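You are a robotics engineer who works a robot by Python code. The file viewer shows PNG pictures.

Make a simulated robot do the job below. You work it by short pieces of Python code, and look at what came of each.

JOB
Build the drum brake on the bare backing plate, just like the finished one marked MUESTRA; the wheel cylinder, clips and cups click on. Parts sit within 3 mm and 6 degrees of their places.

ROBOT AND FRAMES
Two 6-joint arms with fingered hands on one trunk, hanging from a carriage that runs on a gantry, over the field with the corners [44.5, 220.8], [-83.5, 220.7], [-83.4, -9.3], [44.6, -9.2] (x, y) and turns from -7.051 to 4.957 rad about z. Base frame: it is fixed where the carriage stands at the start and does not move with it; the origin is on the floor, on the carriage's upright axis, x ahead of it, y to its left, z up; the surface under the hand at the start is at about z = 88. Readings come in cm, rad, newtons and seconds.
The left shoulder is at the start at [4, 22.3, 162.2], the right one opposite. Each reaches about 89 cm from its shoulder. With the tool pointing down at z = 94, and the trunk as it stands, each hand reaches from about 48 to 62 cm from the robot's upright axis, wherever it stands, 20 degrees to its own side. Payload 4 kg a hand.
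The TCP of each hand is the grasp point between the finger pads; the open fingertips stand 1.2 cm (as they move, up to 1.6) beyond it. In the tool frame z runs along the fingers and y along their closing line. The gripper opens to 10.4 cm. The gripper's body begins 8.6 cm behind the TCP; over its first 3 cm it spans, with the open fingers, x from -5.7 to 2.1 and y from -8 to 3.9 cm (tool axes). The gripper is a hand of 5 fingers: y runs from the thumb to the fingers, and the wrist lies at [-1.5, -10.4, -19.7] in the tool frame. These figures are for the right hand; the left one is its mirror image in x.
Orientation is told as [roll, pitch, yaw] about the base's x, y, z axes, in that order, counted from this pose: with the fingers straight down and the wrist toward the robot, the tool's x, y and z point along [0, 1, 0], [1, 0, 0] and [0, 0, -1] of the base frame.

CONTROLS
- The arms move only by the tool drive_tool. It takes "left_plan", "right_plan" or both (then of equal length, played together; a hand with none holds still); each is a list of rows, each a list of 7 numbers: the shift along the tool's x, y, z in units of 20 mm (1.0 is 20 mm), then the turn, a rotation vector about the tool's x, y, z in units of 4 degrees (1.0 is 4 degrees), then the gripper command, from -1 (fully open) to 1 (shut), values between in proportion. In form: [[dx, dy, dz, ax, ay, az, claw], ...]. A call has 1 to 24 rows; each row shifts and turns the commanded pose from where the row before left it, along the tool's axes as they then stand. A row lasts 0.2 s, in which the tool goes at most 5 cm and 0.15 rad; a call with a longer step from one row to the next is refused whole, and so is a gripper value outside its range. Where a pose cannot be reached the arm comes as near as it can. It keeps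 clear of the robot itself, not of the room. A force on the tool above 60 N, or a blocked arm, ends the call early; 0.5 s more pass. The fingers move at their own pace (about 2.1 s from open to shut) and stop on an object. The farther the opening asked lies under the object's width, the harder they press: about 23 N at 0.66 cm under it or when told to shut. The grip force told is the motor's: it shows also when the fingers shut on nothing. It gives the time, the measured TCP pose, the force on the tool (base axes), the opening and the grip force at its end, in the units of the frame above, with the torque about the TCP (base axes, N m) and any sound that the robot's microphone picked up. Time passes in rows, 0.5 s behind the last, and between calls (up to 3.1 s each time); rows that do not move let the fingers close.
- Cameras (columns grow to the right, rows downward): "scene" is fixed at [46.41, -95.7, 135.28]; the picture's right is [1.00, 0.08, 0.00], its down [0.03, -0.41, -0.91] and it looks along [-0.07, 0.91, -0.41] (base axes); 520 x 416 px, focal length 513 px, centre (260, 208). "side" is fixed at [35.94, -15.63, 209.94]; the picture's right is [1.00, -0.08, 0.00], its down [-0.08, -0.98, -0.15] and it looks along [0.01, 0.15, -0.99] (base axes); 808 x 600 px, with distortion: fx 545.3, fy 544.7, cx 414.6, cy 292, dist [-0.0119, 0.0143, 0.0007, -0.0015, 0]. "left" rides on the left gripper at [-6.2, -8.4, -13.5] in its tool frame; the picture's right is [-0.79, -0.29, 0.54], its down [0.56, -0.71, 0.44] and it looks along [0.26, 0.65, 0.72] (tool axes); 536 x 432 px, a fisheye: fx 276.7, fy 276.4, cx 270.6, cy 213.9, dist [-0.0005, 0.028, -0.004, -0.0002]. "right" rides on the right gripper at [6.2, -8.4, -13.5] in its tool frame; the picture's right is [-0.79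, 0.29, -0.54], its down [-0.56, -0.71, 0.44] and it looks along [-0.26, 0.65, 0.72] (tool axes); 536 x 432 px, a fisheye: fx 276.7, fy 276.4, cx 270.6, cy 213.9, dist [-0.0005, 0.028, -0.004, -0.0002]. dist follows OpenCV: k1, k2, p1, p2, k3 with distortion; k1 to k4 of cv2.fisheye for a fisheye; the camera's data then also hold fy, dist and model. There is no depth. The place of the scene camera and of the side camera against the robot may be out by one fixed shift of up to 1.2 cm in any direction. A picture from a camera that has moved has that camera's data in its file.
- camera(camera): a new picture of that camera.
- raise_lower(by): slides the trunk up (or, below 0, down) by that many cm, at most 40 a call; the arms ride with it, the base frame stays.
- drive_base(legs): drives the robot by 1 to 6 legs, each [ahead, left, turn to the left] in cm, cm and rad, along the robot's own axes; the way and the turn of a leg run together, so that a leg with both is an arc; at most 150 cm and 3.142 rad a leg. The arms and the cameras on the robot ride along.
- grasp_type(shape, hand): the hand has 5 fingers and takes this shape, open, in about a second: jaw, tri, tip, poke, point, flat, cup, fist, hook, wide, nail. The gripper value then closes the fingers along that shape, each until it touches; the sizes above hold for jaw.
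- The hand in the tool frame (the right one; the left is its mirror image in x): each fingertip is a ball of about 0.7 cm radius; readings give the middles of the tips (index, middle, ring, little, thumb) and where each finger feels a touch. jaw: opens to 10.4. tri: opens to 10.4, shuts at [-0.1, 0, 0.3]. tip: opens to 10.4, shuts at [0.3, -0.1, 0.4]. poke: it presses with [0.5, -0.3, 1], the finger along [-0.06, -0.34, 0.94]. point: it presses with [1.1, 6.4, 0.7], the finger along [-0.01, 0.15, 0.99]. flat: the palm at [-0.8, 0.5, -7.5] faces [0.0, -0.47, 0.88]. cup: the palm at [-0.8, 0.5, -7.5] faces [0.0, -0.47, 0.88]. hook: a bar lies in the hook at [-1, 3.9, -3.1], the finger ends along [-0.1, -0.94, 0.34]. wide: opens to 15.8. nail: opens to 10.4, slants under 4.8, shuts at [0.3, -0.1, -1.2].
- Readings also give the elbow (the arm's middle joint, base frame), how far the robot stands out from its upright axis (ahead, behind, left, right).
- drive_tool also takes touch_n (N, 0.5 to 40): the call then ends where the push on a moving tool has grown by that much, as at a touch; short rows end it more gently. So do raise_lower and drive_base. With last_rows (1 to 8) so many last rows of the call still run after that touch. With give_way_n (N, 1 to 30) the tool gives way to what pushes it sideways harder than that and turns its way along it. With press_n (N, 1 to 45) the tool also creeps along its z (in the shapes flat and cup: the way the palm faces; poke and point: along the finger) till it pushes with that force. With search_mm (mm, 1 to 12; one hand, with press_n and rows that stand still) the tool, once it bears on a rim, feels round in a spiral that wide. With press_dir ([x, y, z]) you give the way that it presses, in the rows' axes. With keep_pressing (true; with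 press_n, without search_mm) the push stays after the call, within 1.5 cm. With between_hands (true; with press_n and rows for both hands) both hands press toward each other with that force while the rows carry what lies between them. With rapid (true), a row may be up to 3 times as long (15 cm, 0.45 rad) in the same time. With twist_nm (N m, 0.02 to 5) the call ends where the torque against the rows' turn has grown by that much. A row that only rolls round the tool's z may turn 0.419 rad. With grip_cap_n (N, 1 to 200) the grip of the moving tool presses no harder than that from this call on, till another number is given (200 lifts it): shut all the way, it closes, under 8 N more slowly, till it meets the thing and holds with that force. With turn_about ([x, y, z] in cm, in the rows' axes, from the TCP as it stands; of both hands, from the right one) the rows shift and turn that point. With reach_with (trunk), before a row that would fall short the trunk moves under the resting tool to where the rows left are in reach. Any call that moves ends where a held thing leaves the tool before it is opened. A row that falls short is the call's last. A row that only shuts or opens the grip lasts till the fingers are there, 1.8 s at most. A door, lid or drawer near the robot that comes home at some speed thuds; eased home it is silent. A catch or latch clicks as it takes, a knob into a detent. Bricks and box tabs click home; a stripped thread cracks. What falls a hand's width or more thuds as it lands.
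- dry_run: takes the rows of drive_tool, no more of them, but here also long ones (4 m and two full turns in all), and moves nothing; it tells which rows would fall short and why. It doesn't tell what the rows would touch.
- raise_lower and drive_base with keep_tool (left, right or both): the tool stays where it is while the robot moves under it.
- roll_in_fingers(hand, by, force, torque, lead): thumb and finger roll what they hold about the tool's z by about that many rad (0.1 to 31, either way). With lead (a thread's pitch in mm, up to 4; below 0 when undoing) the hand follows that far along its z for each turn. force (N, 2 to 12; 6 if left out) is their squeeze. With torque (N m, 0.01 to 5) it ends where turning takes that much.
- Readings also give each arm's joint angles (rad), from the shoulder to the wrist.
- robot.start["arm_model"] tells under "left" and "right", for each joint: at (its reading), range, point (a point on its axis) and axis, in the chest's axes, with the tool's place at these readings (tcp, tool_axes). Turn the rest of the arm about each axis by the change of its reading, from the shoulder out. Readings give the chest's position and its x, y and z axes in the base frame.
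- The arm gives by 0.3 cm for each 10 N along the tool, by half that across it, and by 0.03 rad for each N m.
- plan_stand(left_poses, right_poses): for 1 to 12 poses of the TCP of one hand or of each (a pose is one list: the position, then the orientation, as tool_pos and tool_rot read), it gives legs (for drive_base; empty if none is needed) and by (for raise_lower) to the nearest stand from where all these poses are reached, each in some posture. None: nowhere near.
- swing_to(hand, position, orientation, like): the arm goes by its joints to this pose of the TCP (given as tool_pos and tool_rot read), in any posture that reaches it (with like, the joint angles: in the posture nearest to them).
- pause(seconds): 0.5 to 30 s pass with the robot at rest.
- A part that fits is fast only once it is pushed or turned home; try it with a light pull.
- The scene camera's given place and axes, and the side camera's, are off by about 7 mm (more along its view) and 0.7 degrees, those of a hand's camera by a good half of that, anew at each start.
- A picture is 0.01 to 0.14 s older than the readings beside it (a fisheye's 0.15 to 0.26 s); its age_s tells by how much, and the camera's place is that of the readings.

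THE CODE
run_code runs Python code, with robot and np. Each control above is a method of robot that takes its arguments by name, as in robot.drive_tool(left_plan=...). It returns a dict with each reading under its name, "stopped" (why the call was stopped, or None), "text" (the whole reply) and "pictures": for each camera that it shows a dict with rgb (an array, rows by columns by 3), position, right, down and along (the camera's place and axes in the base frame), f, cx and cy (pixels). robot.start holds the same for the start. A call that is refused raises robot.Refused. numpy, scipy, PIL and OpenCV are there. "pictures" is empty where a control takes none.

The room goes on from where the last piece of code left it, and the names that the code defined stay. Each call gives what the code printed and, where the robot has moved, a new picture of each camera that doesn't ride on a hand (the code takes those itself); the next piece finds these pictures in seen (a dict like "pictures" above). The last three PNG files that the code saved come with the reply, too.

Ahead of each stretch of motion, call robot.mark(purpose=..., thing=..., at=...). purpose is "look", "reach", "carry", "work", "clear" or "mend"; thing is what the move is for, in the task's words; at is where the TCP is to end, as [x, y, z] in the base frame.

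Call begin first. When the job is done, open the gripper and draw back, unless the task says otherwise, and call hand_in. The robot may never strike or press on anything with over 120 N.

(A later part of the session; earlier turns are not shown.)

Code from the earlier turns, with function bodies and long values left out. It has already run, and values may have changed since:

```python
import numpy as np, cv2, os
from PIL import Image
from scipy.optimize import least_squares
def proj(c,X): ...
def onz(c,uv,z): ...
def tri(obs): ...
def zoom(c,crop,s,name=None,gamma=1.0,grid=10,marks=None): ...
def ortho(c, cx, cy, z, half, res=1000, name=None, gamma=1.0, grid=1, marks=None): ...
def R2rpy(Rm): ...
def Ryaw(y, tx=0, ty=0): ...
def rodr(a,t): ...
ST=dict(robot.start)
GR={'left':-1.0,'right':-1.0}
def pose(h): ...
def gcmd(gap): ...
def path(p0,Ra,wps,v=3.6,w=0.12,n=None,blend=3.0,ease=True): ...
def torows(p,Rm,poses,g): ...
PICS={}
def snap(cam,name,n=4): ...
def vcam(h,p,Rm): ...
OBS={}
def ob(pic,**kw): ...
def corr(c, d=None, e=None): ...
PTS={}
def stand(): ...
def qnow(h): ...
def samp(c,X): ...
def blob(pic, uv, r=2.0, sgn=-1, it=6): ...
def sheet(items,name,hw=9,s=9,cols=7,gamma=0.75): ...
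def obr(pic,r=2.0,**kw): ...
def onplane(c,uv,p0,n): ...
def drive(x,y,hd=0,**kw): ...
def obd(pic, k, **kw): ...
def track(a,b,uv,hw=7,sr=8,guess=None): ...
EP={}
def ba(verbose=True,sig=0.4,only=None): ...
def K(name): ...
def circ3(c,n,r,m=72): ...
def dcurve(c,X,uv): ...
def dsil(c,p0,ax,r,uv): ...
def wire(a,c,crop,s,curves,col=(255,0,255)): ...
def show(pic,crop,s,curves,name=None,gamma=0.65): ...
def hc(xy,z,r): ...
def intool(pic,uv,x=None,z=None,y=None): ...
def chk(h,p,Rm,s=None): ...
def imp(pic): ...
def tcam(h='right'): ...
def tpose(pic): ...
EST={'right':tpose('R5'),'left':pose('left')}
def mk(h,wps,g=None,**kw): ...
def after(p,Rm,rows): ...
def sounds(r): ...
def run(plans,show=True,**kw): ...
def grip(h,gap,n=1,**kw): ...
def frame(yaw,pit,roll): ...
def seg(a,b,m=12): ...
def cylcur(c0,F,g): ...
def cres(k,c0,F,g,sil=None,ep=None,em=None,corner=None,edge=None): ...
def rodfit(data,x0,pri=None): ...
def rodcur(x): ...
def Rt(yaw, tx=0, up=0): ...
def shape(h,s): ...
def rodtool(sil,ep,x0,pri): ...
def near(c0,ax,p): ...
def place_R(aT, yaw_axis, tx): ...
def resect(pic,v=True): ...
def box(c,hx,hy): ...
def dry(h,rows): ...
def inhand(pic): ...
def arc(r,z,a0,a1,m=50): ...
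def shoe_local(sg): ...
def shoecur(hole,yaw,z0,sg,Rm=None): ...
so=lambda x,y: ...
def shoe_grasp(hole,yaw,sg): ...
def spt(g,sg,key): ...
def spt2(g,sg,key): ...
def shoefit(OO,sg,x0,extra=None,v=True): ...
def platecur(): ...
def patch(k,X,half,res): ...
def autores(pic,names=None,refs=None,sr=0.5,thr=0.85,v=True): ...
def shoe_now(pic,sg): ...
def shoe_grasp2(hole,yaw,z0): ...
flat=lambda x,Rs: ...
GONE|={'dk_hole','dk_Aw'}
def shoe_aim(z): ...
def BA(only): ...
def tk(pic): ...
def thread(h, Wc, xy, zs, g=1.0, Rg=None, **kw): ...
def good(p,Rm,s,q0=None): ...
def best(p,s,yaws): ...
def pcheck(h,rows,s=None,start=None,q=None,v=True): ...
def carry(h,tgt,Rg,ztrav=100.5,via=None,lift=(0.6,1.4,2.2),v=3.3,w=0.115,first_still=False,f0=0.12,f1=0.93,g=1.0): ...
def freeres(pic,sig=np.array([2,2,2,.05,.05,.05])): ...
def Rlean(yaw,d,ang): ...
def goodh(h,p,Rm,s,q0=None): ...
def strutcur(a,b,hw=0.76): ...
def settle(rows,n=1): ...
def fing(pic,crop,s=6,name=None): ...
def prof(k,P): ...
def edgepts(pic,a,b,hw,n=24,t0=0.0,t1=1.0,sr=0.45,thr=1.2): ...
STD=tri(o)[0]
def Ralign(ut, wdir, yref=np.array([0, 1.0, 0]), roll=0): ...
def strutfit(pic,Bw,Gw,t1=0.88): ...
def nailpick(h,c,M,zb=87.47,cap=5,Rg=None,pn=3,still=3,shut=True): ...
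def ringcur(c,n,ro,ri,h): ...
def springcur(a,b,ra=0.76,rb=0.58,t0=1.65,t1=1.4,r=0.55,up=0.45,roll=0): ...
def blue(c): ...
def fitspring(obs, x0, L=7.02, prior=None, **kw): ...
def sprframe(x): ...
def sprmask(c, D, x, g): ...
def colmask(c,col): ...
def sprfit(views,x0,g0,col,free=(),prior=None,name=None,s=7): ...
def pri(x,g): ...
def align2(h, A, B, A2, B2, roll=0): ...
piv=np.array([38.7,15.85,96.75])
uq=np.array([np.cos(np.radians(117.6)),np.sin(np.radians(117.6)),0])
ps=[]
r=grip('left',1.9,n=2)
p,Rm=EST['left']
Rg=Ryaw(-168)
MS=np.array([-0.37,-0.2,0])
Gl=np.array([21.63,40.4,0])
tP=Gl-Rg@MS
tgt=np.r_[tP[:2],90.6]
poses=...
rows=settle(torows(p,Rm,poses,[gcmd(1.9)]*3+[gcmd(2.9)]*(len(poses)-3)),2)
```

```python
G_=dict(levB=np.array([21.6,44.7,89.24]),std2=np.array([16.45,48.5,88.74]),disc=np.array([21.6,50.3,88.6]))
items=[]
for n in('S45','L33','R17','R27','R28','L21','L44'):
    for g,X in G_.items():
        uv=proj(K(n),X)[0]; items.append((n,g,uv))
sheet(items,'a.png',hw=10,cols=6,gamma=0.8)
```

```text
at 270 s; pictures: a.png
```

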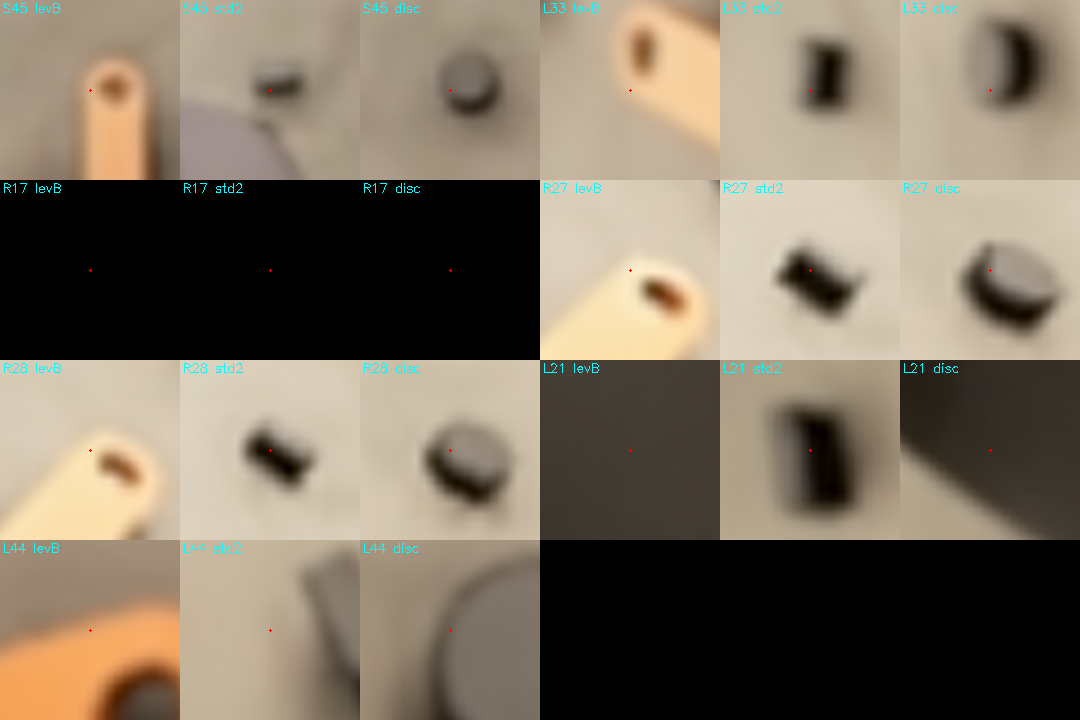

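```python
D_=dict(levB=dict(S45=(24,-3),L33=(12,-38),R27=(32,25),R28=(30,17)),std2=dict(S45=(8,-12),L33=(-2,-16),R27=(18,-2),R28=(16,-6),L21=(-18,10)),disc=dict(S45=(19,-12),L33=(-2,-28),R27=(26,0),R28=(24,0)))
for g,d in D_.items():
    for n,o in d.items(): ob(n,**{g:proj(K(n),G_[g])[0]+np.array(o)/9})
    X,e=tri([(K(n),OBS[g][n]) for n in d]); print(g,X.round(2),e); PTS[g]=X
ob('L44',levB=(353.0,269.3),disc=(443.8,232.0),std2=(387.5,174.2))
ob('L44',redSm=proj(corr(PICS['L44']),PTS['redSm'])[0]+np.array([42,18])/9)
sheet([('L44',n,OBS[n]['L44']) for n in('levB','disc','std2','redSm')],'a.png',hw=16,cols=4)
resect('L44'); print(tpose('L44')[0],pose('left')[0])
print(PTS['levA'],np.linalg.norm(PTS['levB']-PTS['levA']),np.linalg.norm((PTS['post']-PTS['dk_strut'])[:2]))
Image.fromarray(np.hstack([ortho(K('L44'),22,42,89.22,4.5,600,gamma=0.8),ortho(K('L21'),22,38,89.22,4.5,600,gamma=0.8)])).save('b.png')
```

```text
levB [22.18 44.83 89.11] [array([-0.2, -0.1]), array([-0.4, -0.1]), array([-0. ,  0.1]), array([-0.1,  0.5])]
std2 [16.57 48.98 88.59] [array([-0.4, -0.3]), array([-0.5, -0. ]), array([-0.3,  0.3]), array([-0.1,  0.4]), array([ 0.1, -0.7])]
disc [22.   50.62 88.62] [array([-0.5, -0.1]), array([-0.5,  0. ]), array([0.1, 0.7]), array([0.2, 0.4])]
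L44 [-0.1  -0.05  0.16] [ 0.08 -0.02  0.19] {'redSm': 1.3, 'levB': 1.0, 'std2': 0.6, 'disc': 0.3}
[21.20791679 39.74008761 90.855589  ] [21.28 39.97 90.8 ]
[21.62990812 36.18727305 89.24653773] 8.657349206088714 8.545786919389375
at 270 s; pictures: a.png, b.png
```

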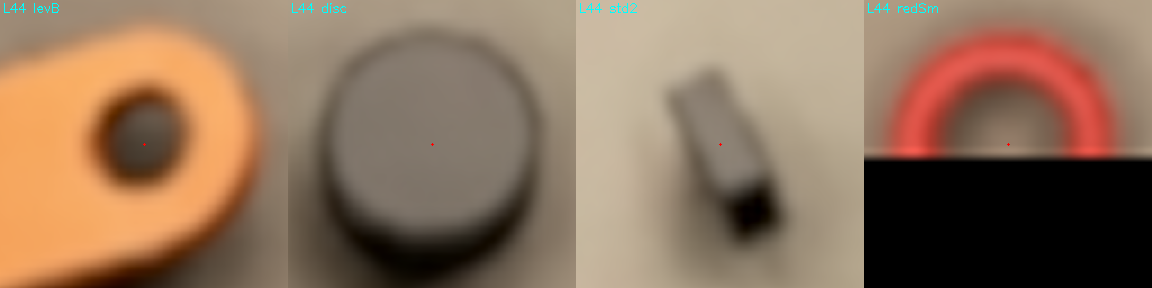

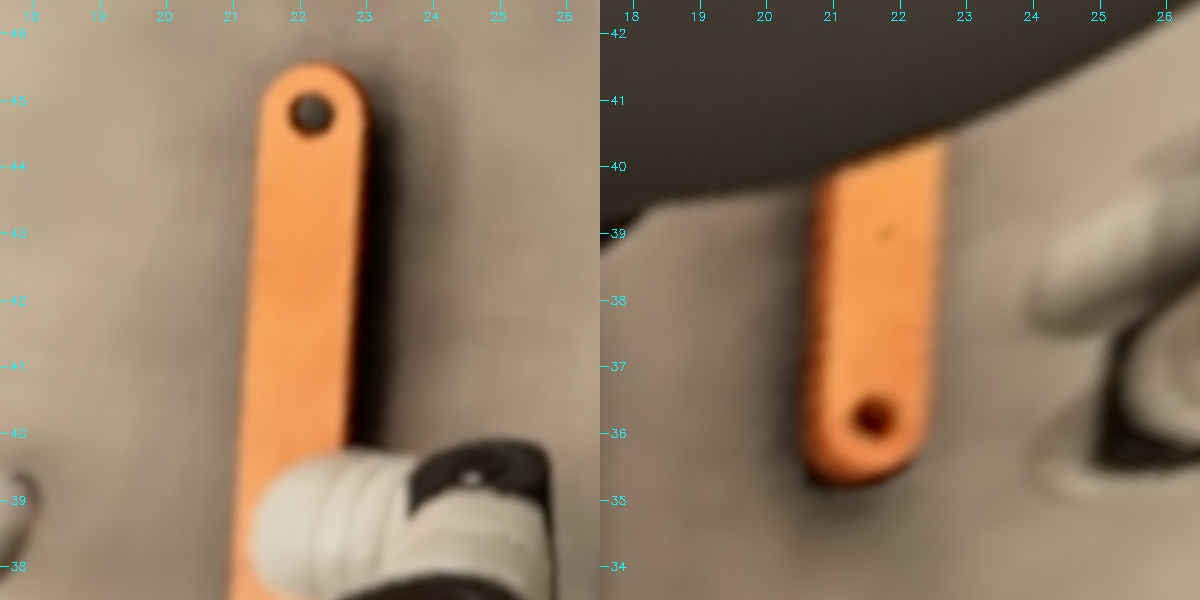

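```python
ob('L44',levB=(352.6,268.4),disc=(443.6,231.3)); resect('L44'); k=K('L44'); EST['left']=tpose('L44'); p,Rm=EST['left']
lb=onz(k,(352.6,268.4),89.17); ul=np.array([np.cos(np.radians(86.4)),np.sin(np.radians(86.4)),0]); Gl=lb-4.28*ul; print(p,lb,Gl)
Rg=Ryaw(-168.3); tg=Gl-Rg@np.array([-0.37,-0.2,0]); tg[2]=87.68
rows=settle(mk('left',[(tg+[0,0,1.3],Rg),(tg,Rg)],v=1.0,blend=0.6),1)
r=run({'left':rows},touch_n=3); print(r.get('left_touch'))
snap('left','L45',6); print(autores('L45',refs=['L44'])[0]); p,Rm=tpose('L45'); print('lever mid in tool',Rm.T@(Gl-[0,0,0.23]-p))
show('L45',(200,200,380,340),5,strutcur(lb-8.57*ul,lb,0.8),'a.png',0.8)
```

```text
L44 [-0.08 -0.01  0.17] [ 0.09 -0.02  0.16] {'redSm': 1.4, 'levB': 1.1, 'std2': 0.2, 'disc': 0.1}
[21.23164043 39.73650362 90.82466597] [22.17905059 44.77233634 89.17      ] [21.91030717 40.50078194 89.17      ]
  > left joints allow a turn about the tool's z of: [0.698, -1.92]
left t 271.9 pos [22.17, 40.3, 87.68] rpy [-4.000e-01 -1.000e-01 -1.683e+02] F [0.3, -0.8, 0.0] gap 2.85 grip 0.0 q [-0.59  0.66  0.    1.35  1.27 -1.31 -2.53]
   read - aim [0.38 0.2  0.   0.38 0.14 0.02] T [-0.03, 0.01, -0.01]
None
L45 [-0.07 -0.15  0.22] [ 0.03 -0.1  -0.11] {'levB': 0.6, 'std2': 0.4, 'disc': 0.4}
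[21.88135324 40.17863779 87.71892291]
lever mid in tool [-0.31578322 -0.09080294 -1.21970497]
at 272 s; pictures: scene, side, a.png
```

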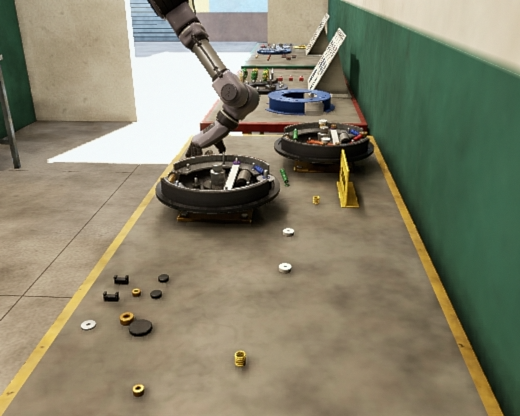

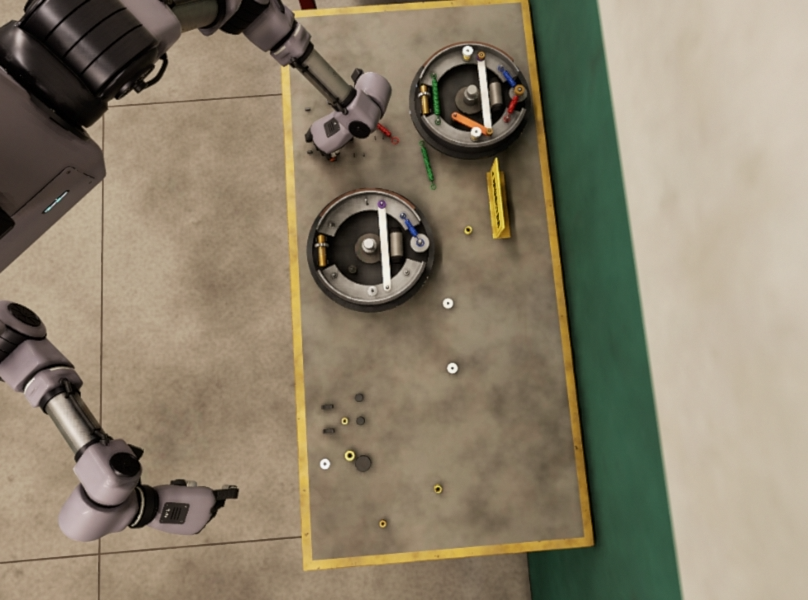

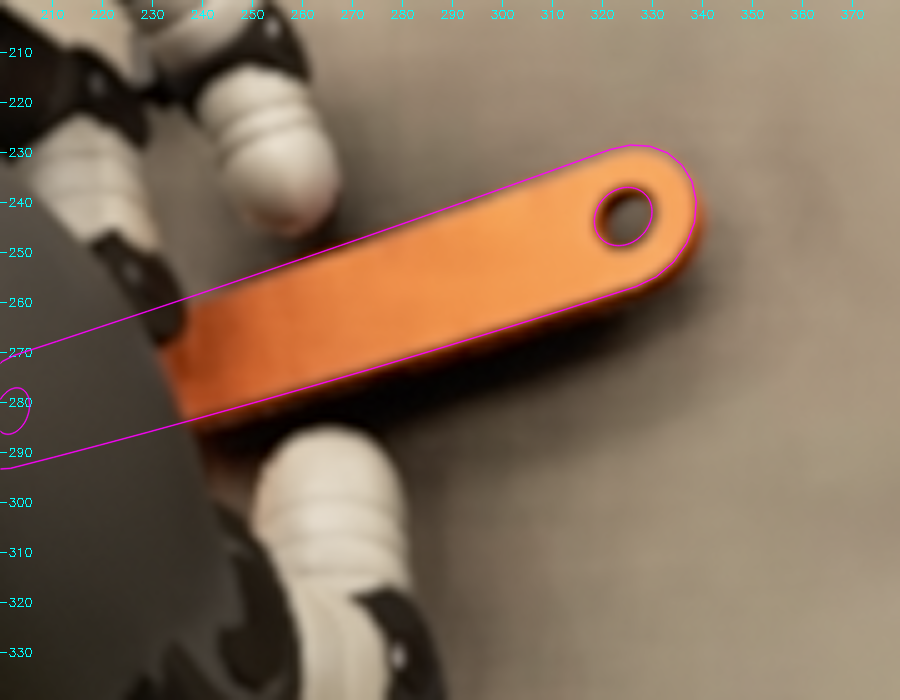

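```python
EST['left']=tpose('L45'); g0=GR['left']
r=run({'left':[[-0.02,0.06,0,0,0,0,g0],[0,0,0,0,0,0,1.0]]},grip_cap_n=7); print(ST['left_fingertips'],r.get('left_touch'))
GONE.update(['levA','levB'])
p,Rm=EST['left']; po=PTS['post']; ds=PTS['dk_strut']; Gq=(po+ds)/2
Rg=Ryaw(-107.2); tgt=np.r_[Gq[:2],96.7]-Rg@np.array([-0.33,-0.22,0])
poses=[(p,Rm)]+[(p+[0,0,z],Rm) for z in(0.4,1.2)]
poses+=path(poses[-1][0],Rm,[(p+[0.5,-2,9],Ryaw(-162)),([25,24,99.8],Ryaw(-142)),(np.r_[tgt[:2],99.6],Ryaw(-109)),(tgt,Rg)],v=3.2,w=0.11,blend=2.5)
rows=settle(torows(p,Rm,poses,1.0),2)
robot.mark(purpose='carry',thing='orange lever',at=tgt.round(2).tolist())
if ST['left_finger_gap']>0.6 and r.get('left_touch') and pcheck('left',rows) and dry('left',rows):
    r=run({'left':rows},grip_cap_n=11); print(ST['left_fingertips'],r.get('left_touch'))
    snap('left','L46',6); snap('side','S57',8); snap('scene','C58',8); k=K('L46')
    zoom(PICS['L46'],(200,190,400,340),5,'a.png',0.7,grid=20)
    nm=['anchor','pinR','pinL','post','dk_top','dk_strut','rd_top','rd_strut','rd_low','dk_low','lugiR','lugiL','lugoR','washB','clipB','clipC']
    sheet([('L46',n,proj(k,PTS[n])[0]) for n in nm],'b.png',hw=10,cols=6)
    Image.fromarray(np.hstack([zoom(PICS['C58'],(185,155,240,200),14,None,0.7),zoom(PICS['S57'],(345,255,400,300),14,None,0.7)])).save('c.png')
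```

```text
> left joints allow a turn about the tool's z of: [0.698, -1.92]
left t 273.4 pos [21.9, 40.53, 87.64] rpy [-4.000e-01  1.000e-01 -1.683e+02] F [0.6, -0.1, 1.7] gap 1.16 grip 6.7 q [-0.59  0.66  0.    1.35  1.27 -1.31 -2.53]
   read - aim [ 0.14  0.34 -0.08  0.14 -0.2  -0.11] T [0.02, 0.02, 0.0]
[[-0.65, 0.89, -1.29], [1.04, -0.41, -4.92], [2.58, -0.71, -5.72], [4.12, -1.02, -6.41], [-0.06, -1.62, -1.34]] [[-0.57, 0.44, -1.28], None, None, None, [-0.2, -0.95, -1.41]]
ik ok True n 21 min margin 0.26  min q2 0.36  min|q5| 1.03  min elbow 1.35  max step 0.12
  > right_mean force: [0.01, -0.17, 0.17]
  > left joints allow a turn about the tool's z of: [1.222, -1.92]
left t 277.7 pos [29.17, 5.93, 96.82] rpy [   0.2    0.  -107.4] F [-0.7, 0.9, 0.0] gap 0.79 grip 10.8 q [-0.3   0.37  0.    1.81  0.92 -1.15 -1.09]
   read - aim [-0.23  0.46  0.12 -0.05 -0.16 -0.17] T [-0.01, -0.02, -0.04]
[[-0.81, 0.8, -1.24], [1.0, -0.27, -5.85], [2.72, -0.49, -6.5], [4.36, -0.68, -6.97], [0.0, -1.52, -1.25]] [[-0.46, 0.53, -1.28], None, None, None, [-0.2, -1.01, -1.34]]
at 278 s; pictures: scene, side, a.png, b.png, c.png
```

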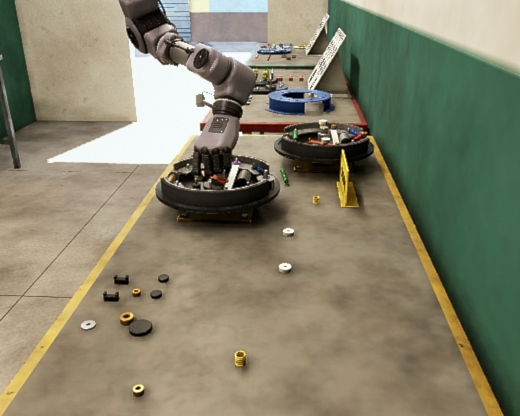

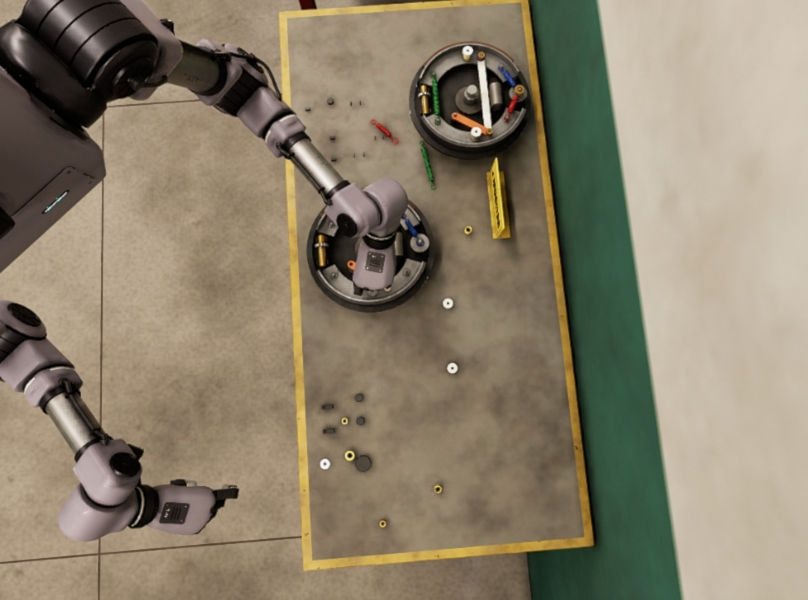

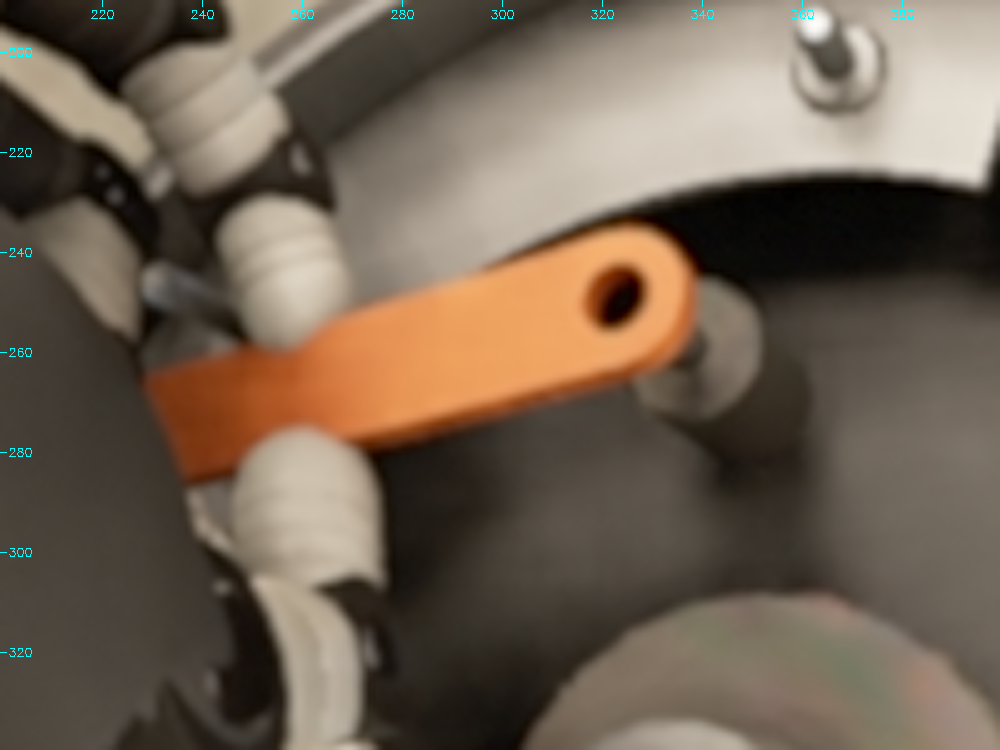

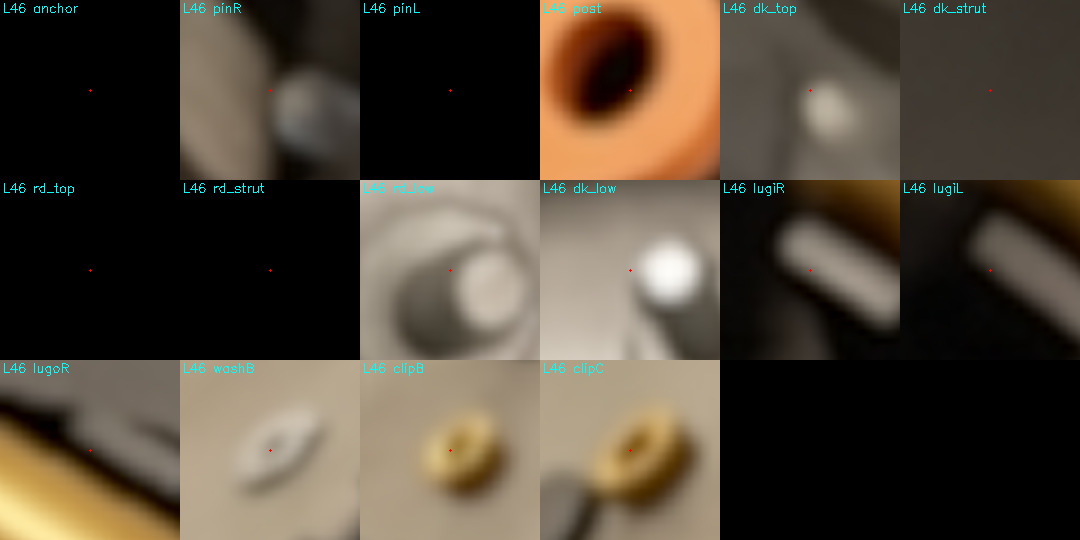

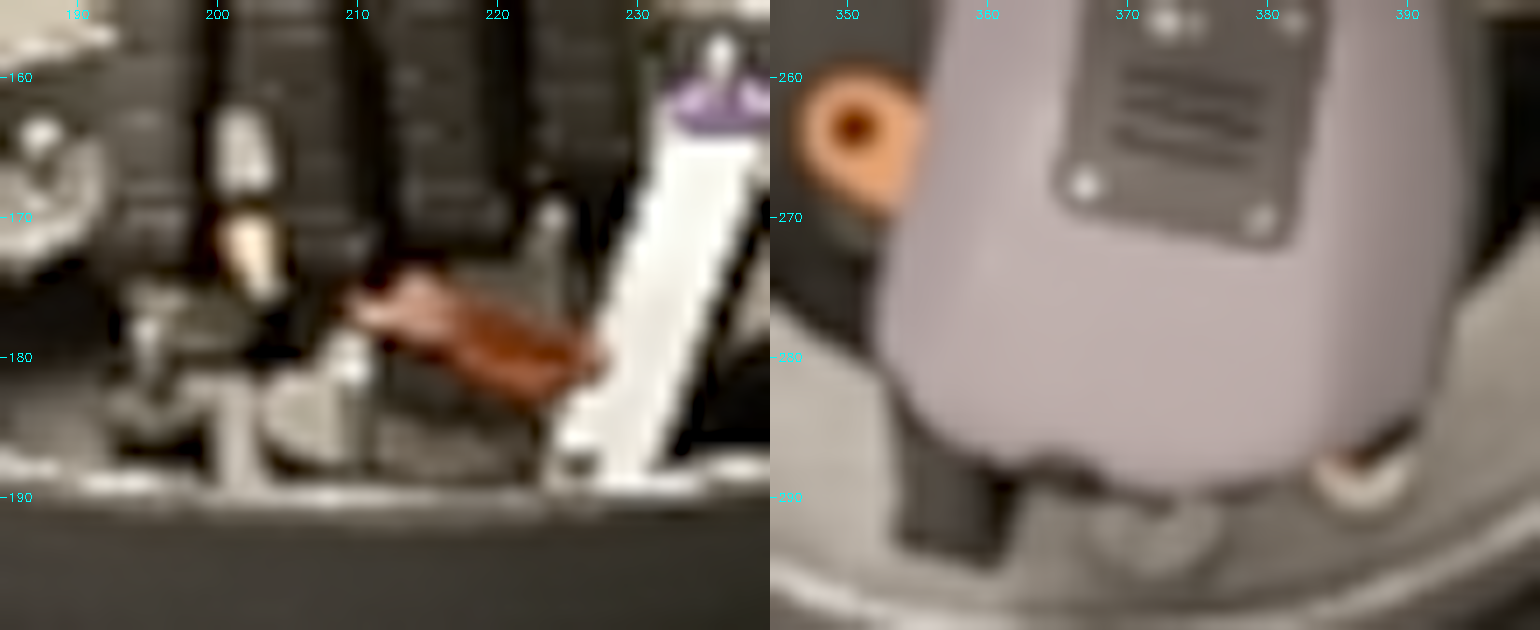

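```python
import inspect
print('L46' in EP, [n for n in OBS if 'L46' in OBS[n]])
k=K('L46')
nm=['pinR','dk_top','rd_low','dk_low','lugiR','washB','clipB','clipC','post','spindle','pinL','anchor','dk_strut','lugoR']
items=[('L46',n,proj(k,PTS[n])[0]) for n in nm]
print([(n,u.round(1)) for _,n,u in items])
sheet(items,'sh.png')
zoom(k,(0,0,536,432),2,'a.png',0.7,grid=20)
```

```text
False []
[('pinR', array([227.4, 244.1])), ('dk_top', array([194.3, 356.1])), ('rd_low', array([520.9, 313.5])), ('dk_low', array([358.2, 194.2])), ('lugiR', array([416. , 213.5])), ('washB', array([231.6, 100.6])), ('clipB', array([231.3, 128.7])), ('clipC', array([212.1, 120.8])), ('post', array([325.6, 251.7])), ('spindle', array([313.5, 362. ])), ('pinL', array([458.7, 520.3])), ('anchor', array([198.1, 457.8])), ('dk_strut', array([213.1, 287.2])), ('lugoR', array([434.7, 187.2]))]
at 278 s; pictures: sh.png, a.png
```

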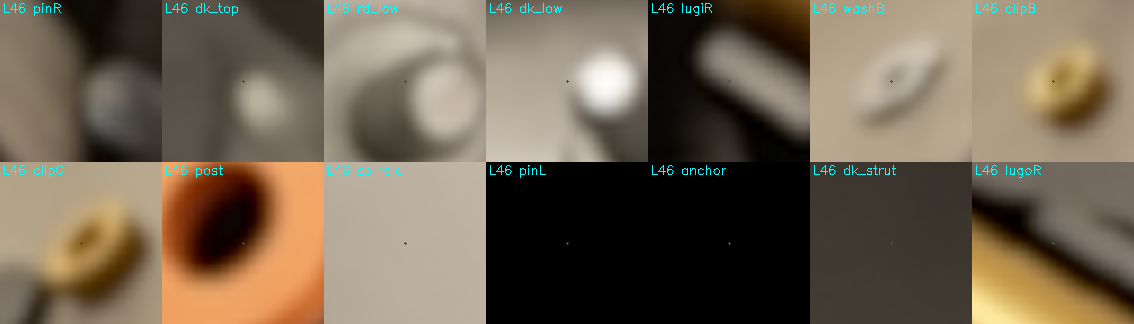

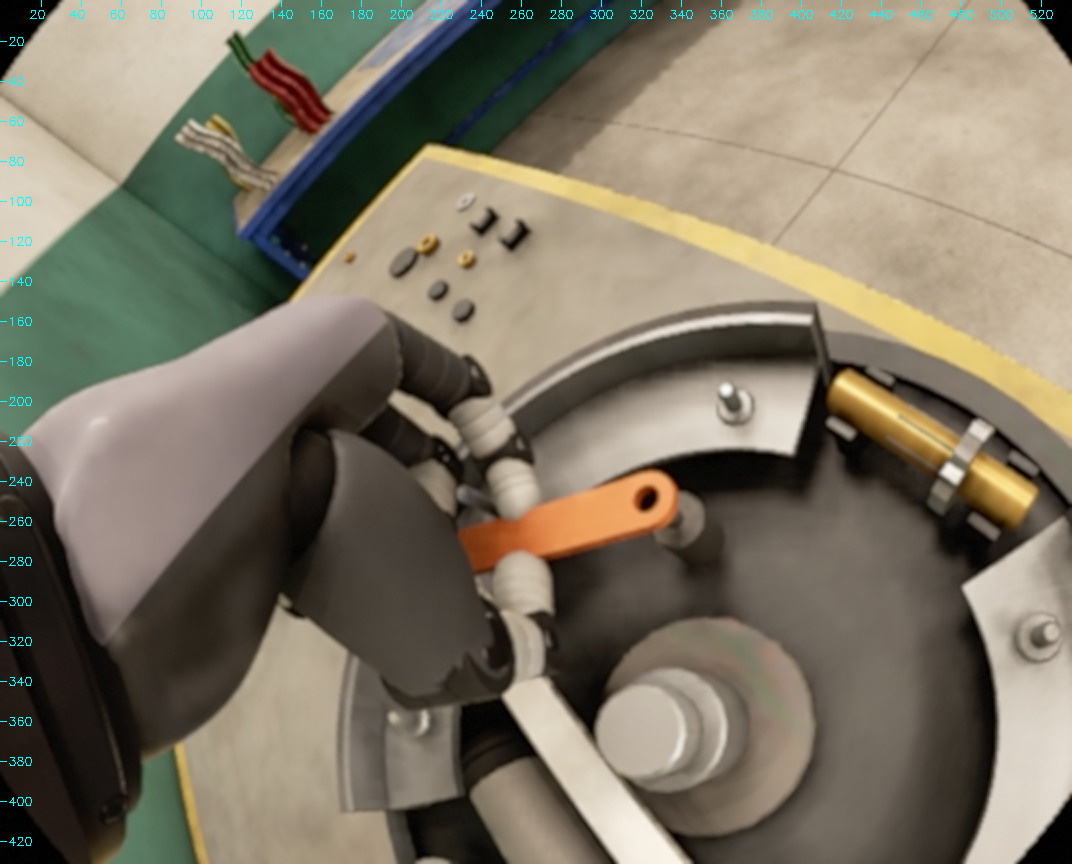

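```python
k=K('L46')
obd('L46',k,pinR=(25,15),dk_top=(17,20),rd_low=(41,19),dk_low=(39,1),washB=(7,-5),clipB=(8,-3),clipC=(2,-1))
zoom(k,(290,330,380,410),10,'a.png',0.8)
resect('L46')
print(tpose('L46')[0], np.degrees(R2rpy(tpose('L46')[1])), pose('left')[0])
show('L46',(160,140,536,432),3,platecur(),'b.png')
```

```text
L46 [-0.19 -0.08  0.17] [-0.07  0.01  0.01] {'pinR': 0.6, 'washB': 0.2, 'clipB': 0.2, 'clipC': 0.5, 'dk_low': 1.0, 'dk_top': 0.2, 'rd_low': 0.3}
[29.18570091  5.80040146 96.86767043] [ 2.20550169e-01  6.66826259e-02 -1.07586663e+02] [29.17  5.93 96.82]
at 278 s; pictures: a.png, b.png
```

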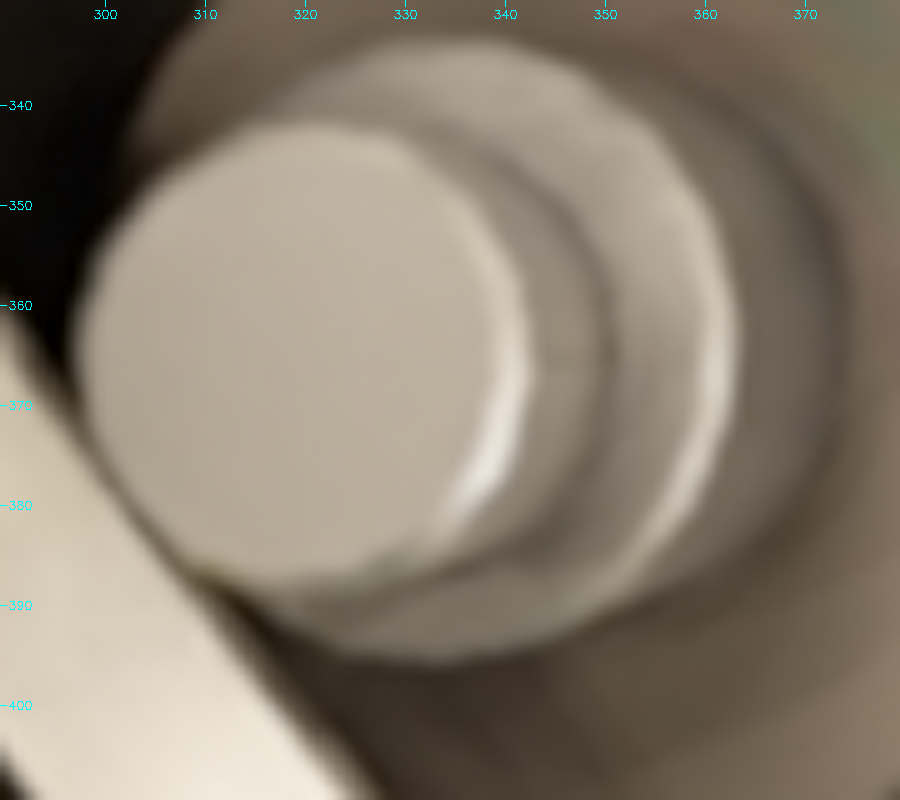

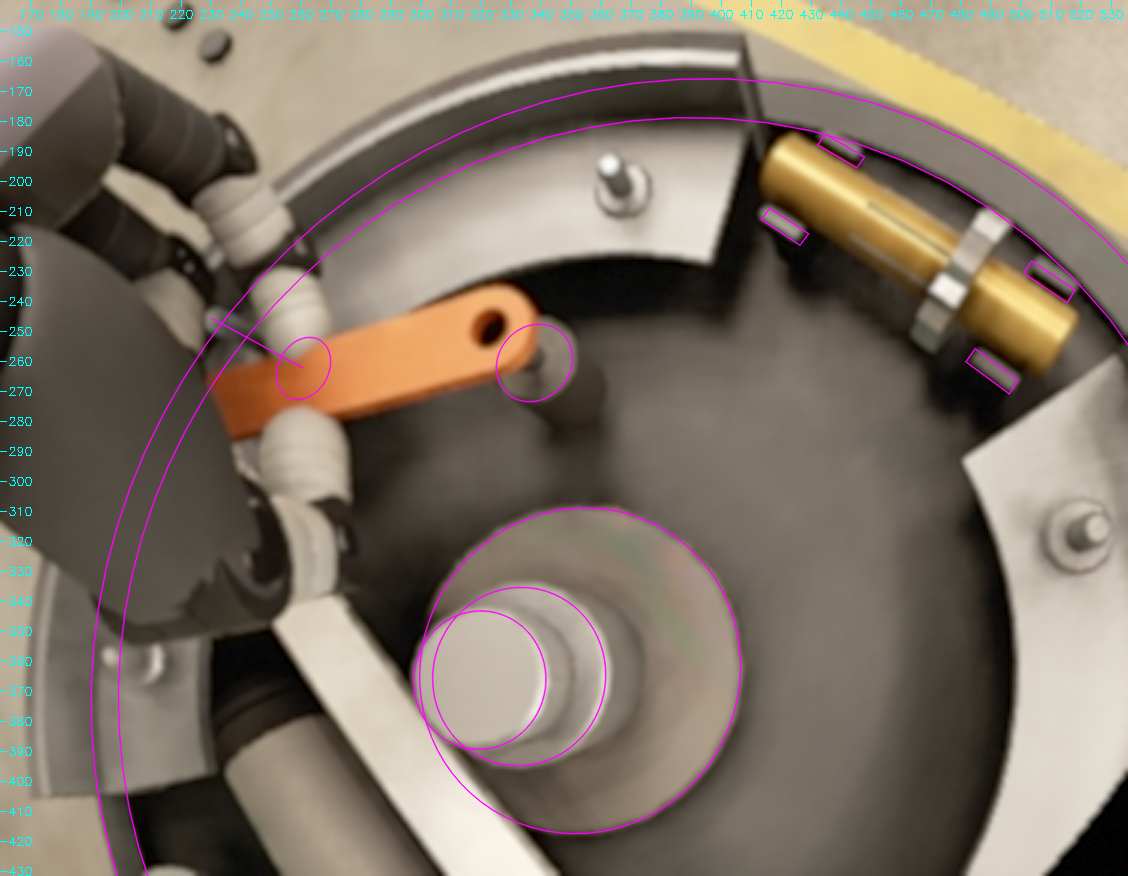

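```python
ob('L46',spindle=(319.8,365.4)); resect('L46')
EST['left']=tpose('L46')
kL,kS,kC=K('L46'),K('S57'),K('C58')
B,res=tri([(kL,np.array([322.7,248.7])),(kS,np.array([350.6,263.3]))]); print(B,res)
print(onz(kC,np.array([223,179.5]),98.3))
A0=B+8.57*np.array([np.cos(np.radians(-32)),np.sin(np.radians(-32)),0])
E=edgepts('L46',B,A0,0.8,n=30,t0=0.02,t1=0.75)
print(len(E))
a=show('L46',(215,220,355,300),8,strutcur(B,A0,0.8))
for sg,uv in E: cv2.circle(a,(int((uv[0]-215+.5)*8),int((uv[1]-220+.5)*8)),2,(0,255,0),-1)
Image.fromarray(a).save('a.png')
uv=proj(kS,(A0+B)/2)[0].astype(int); show('S57',(uv[0]-45,uv[1]-35,uv[0]+45,uv[1]+35),11,strutcur(B,A0,0.8),'b.png')
uv=proj(kC,(A0+B)/2)[0].astype(int); show('C58',(uv[0]-45,uv[1]-30,uv[0]+45,uv[1]+30),11,strutcur(B,A0,0.8)+[np.array([PTS[n],PTS[n]-[0,0,1.2]]) for n in ('post','dk_strut','pinR','dk_top','spindle','dk_low')],'c.png')
```

```text
L46 [-0.23 -0.09  0.18] [-0.07  0.08  0.  ] {'spindle': 1.1, 'pinR': 0.3, 'washB': 0.2, 'clipB': 0.2, 'clipC': 0.4, 'dk_low': 1.0, 'dk_top': 0.5, 'rd_low': 0.6}
[25.59388015  8.58537877 98.48185969] [array([ 0. , -0.1]), array([ 0., -0.])]
[32.2571881   3.12013935 98.3       ]
36
at 278 s; pictures: a.png, b.png, c.png
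```

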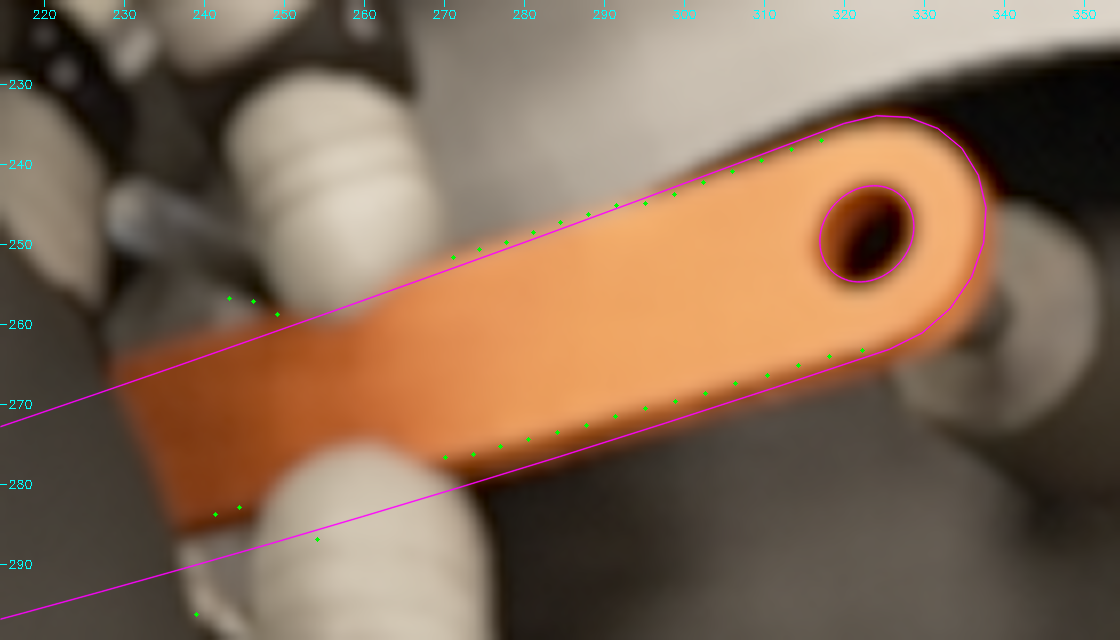

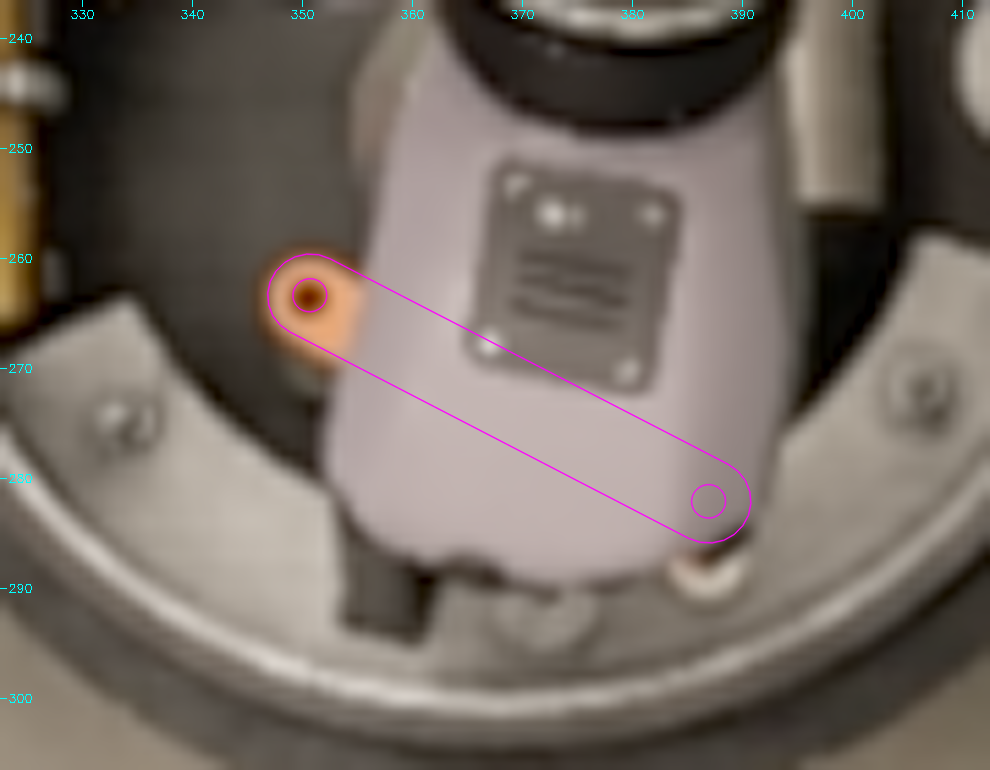

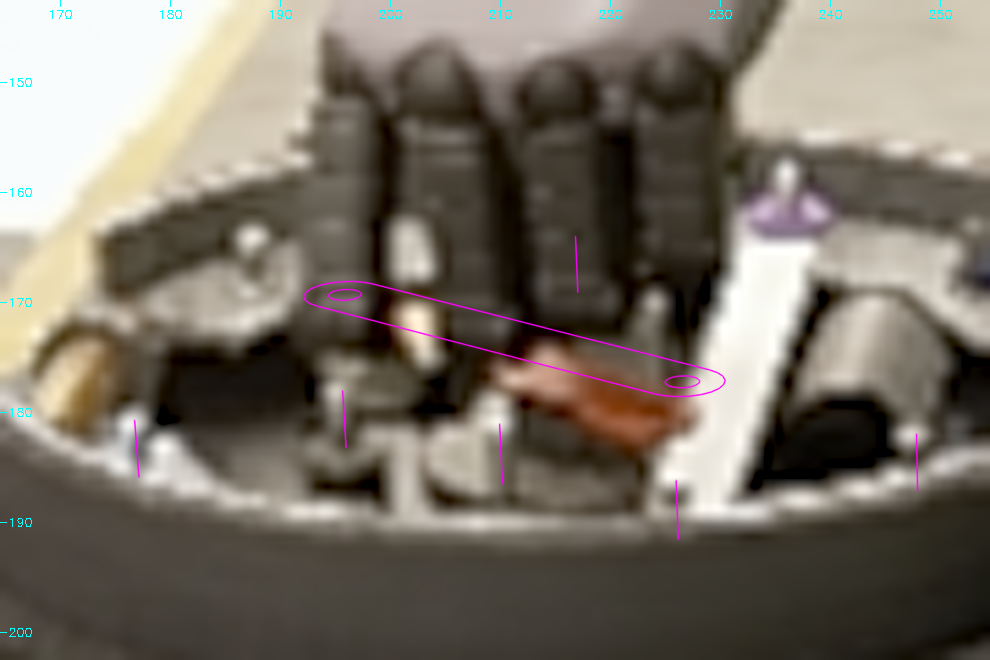

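```python
def orange(c):
    R_,G_,B_=[c['rgbf'][...,i].astype(np.float32) for i in range(3)]
    return (R_-B_)/(R_+G_+B_+30)
O=orange(kL)
pts=[]
# column scans in L46: upper edge by colour, lower edge of the top face by brightness
for u in list(range(232,243,2))+list(range(270,322,3)):
    uu=float(u); v0=265+(u-230)*(-0.33); 
    vs=np.arange(v0-6,v0+6,0.05).astype(np.float32)
    col=cv2.remap(kL['rgbf'].astype(np.float32),np.full((1,len(vs)),uu,np.float32),vs[None],cv2.INTER_CUBIC)[0]
    s_=col[:,0]-col[:,2]; hi=s_[-30:].mean(); lo=s_[:30].mean(); i=np.argmax(s_>(hi+lo)/2); pts.append(('up',uu,vs[i]))
for u in range(272,324,3):
    uu=float(u); v0=276.3+(u-270)*(-0.255); vs=np.arange(v0-4,v0+4,0.05).astype(np.float32)
    col=cv2.remap(kL['rgbf'].astype(np.float32),np.full((1,len(vs)),uu,np.float32),vs[None],cv2.INTER_CUBIC)[0]
    g_=np.gradient(cv2.GaussianBlur(col[:,1][None],(0,0),6)[0]); pts.append(('lo',uu,vs[np.argmin(g_)]))
print([(a,b,round(float(c),1)) for a,b,c in pts])
def lev(x):
    u=np.array([np.cos(x[3])*np.cos(x[4]),np.sin(x[3])*np.cos(x[4]),np.sin(x[4])]); n=np.cross([0,0,1.],u); n/=np.linalg.norm(n); Q=rodr(u,x[5]); return u,Q@n,Q@np.cross(u,n)
p_,R_=EST['left']
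t1=p_+R_@np.array([-0.46,0.53,-1.28]); t2=p_+R_@np.array([-0.2,-1.01,-1.34]); print('touch',t1,t2,(t1+t2)/2)
def f(x,useC=True):
    u,n,w=lev(x); r=[(proj(kL,x[:3])[0]-[322.7,248.7])/0.3,(proj(kS,x[:3])[0]-[350.6,263.3])/0.3]
    for s,a,b in pts:
        X=onplane(kL,np.array([a,b]),x[:3],w); X=np.ravel(X)
        r.append([((X-x[:3])@n-(x[6] if s=='lo' else -x[6]))/0.03])
    r.append([((t1+t2)/2-x[:3])@w/0.15+0.2/0.15, ((t1+t2)/2-x[:3])@n/0.1, x[5]/0.1,(x[6]-0.8)/0.03])
    return np.concatenate(r)
so=least_squares(f,np.r_[B,np.radians(-36),0,0,0.8]); x=so.x; u,n,w=lev(x); print(x[:3],np.degrees(x[3:6]),x[6],so.fun.round(1))
B=x[:3]; A=B+8.57*u; print(A)
cur=strutcur(B,A,0.8)+[strutcur(B-0.45*w,A-0.45*w,0.8)[0]]
show('L46',(215,220,355,300),8,cur,'a.png')
uv=proj(kC,(A+B)/2)[0].astype(int); show('C58',(uv[0]-25,uv[1]-15,uv[0]+30,uv[1]+20),18,cur+[np.array([PTS[n],PTS[n]-[0,0,1.2]]) for n in ('post','dk_strut','pinR','dk_top','spindle','dk_low')],'c.png',gamma=0.9)
uv=proj(kS,(A+B)/2)[0].astype(int); show('S57',(uv[0]-45,uv[1]-35,uv[0]+45,uv[1]+35),11,cur,'b.png')
```

```text
[('up', 232.0, 263.4), ('up', 234.0, 263.0), ('up', 236.0, 262.3), ('up', 238.0, 261.8), ('up', 240.0, 261.1), ('up', 242.0, 260.7), ('up', 270.0, 252.1), ('up', 273.0, 251.1), ('up', 276.0, 250.1), ('up', 279.0, 249.2), ('up', 282.0, 248.4), ('up', 285.0, 247.4), ('up', 288.0, 246.6), ('up', 291.0, 245.7), ('up', 294.0, 244.7), ('up', 297.0, 243.6), ('up', 300.0, 242.5), ('up', 303.0, 241.6), ('up', 306.0, 240.6), ('up', 309.0, 239.7), ('up', 312.0, 238.6), ('up', 315.0, 237.5), ('up', 318.0, 236.5), ('up', 321.0, 235.8), ('lo', 272.0, 276.9), ('lo', 275.0, 276.0), ('lo', 278.0, 275.0), ('lo', 281.0, 274.1), ('lo', 284.0, 273.8), ('lo', 287.0, 273.0), ('lo', 290.0, 272.0), ('lo', 293.0, 271.1),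 ('lo', 296.0, 270.1), ('lo', 299.0, 269.9), ('lo', 302.0, 268.9), ('lo', 305.0, 268.0), ('lo', 308.0, 267.1), ('lo', 311.0, 266.1), ('lo', 314.0, 265.1), ('lo', 317.0, 264.9), ('lo', 320.0, 263.9), ('lo', 323.0, 263.1)]
touch [28.59287905  5.41147909 98.15530081] [29.30643564  6.80057172 98.21900833] [28.94965735  6.10602541 98.18715457]
[25.59937748  8.58139285 98.46739833] [-35.81064255  -1.98476465   4.89730079] 0.7791567666629704 [ 0.1  0.2  0.2  0.1 -0.4 -0.1 -0.2  0.  -0.1  0.3  0.1 -0.1 -0.1 -0.1
  0.3  0.1  0.4  0.6  0.4  0.3 -0.1 -0.1  0.   0.1 -0.2 -0.4 -0.4  0.2
  0.4  0.2 -0.3 -0.5  0.4  0.3  0.1 -0.2 -0.5  0.5  0.2 -0.  -0.1 -0.4
 -0.7  0.4  0.1  0.2  0.5 -0.6  0.9 -0.7]
[32.54509369  3.57002283 98.17058709]
at 278 s; pictures: a.png, c.png, b.png
```

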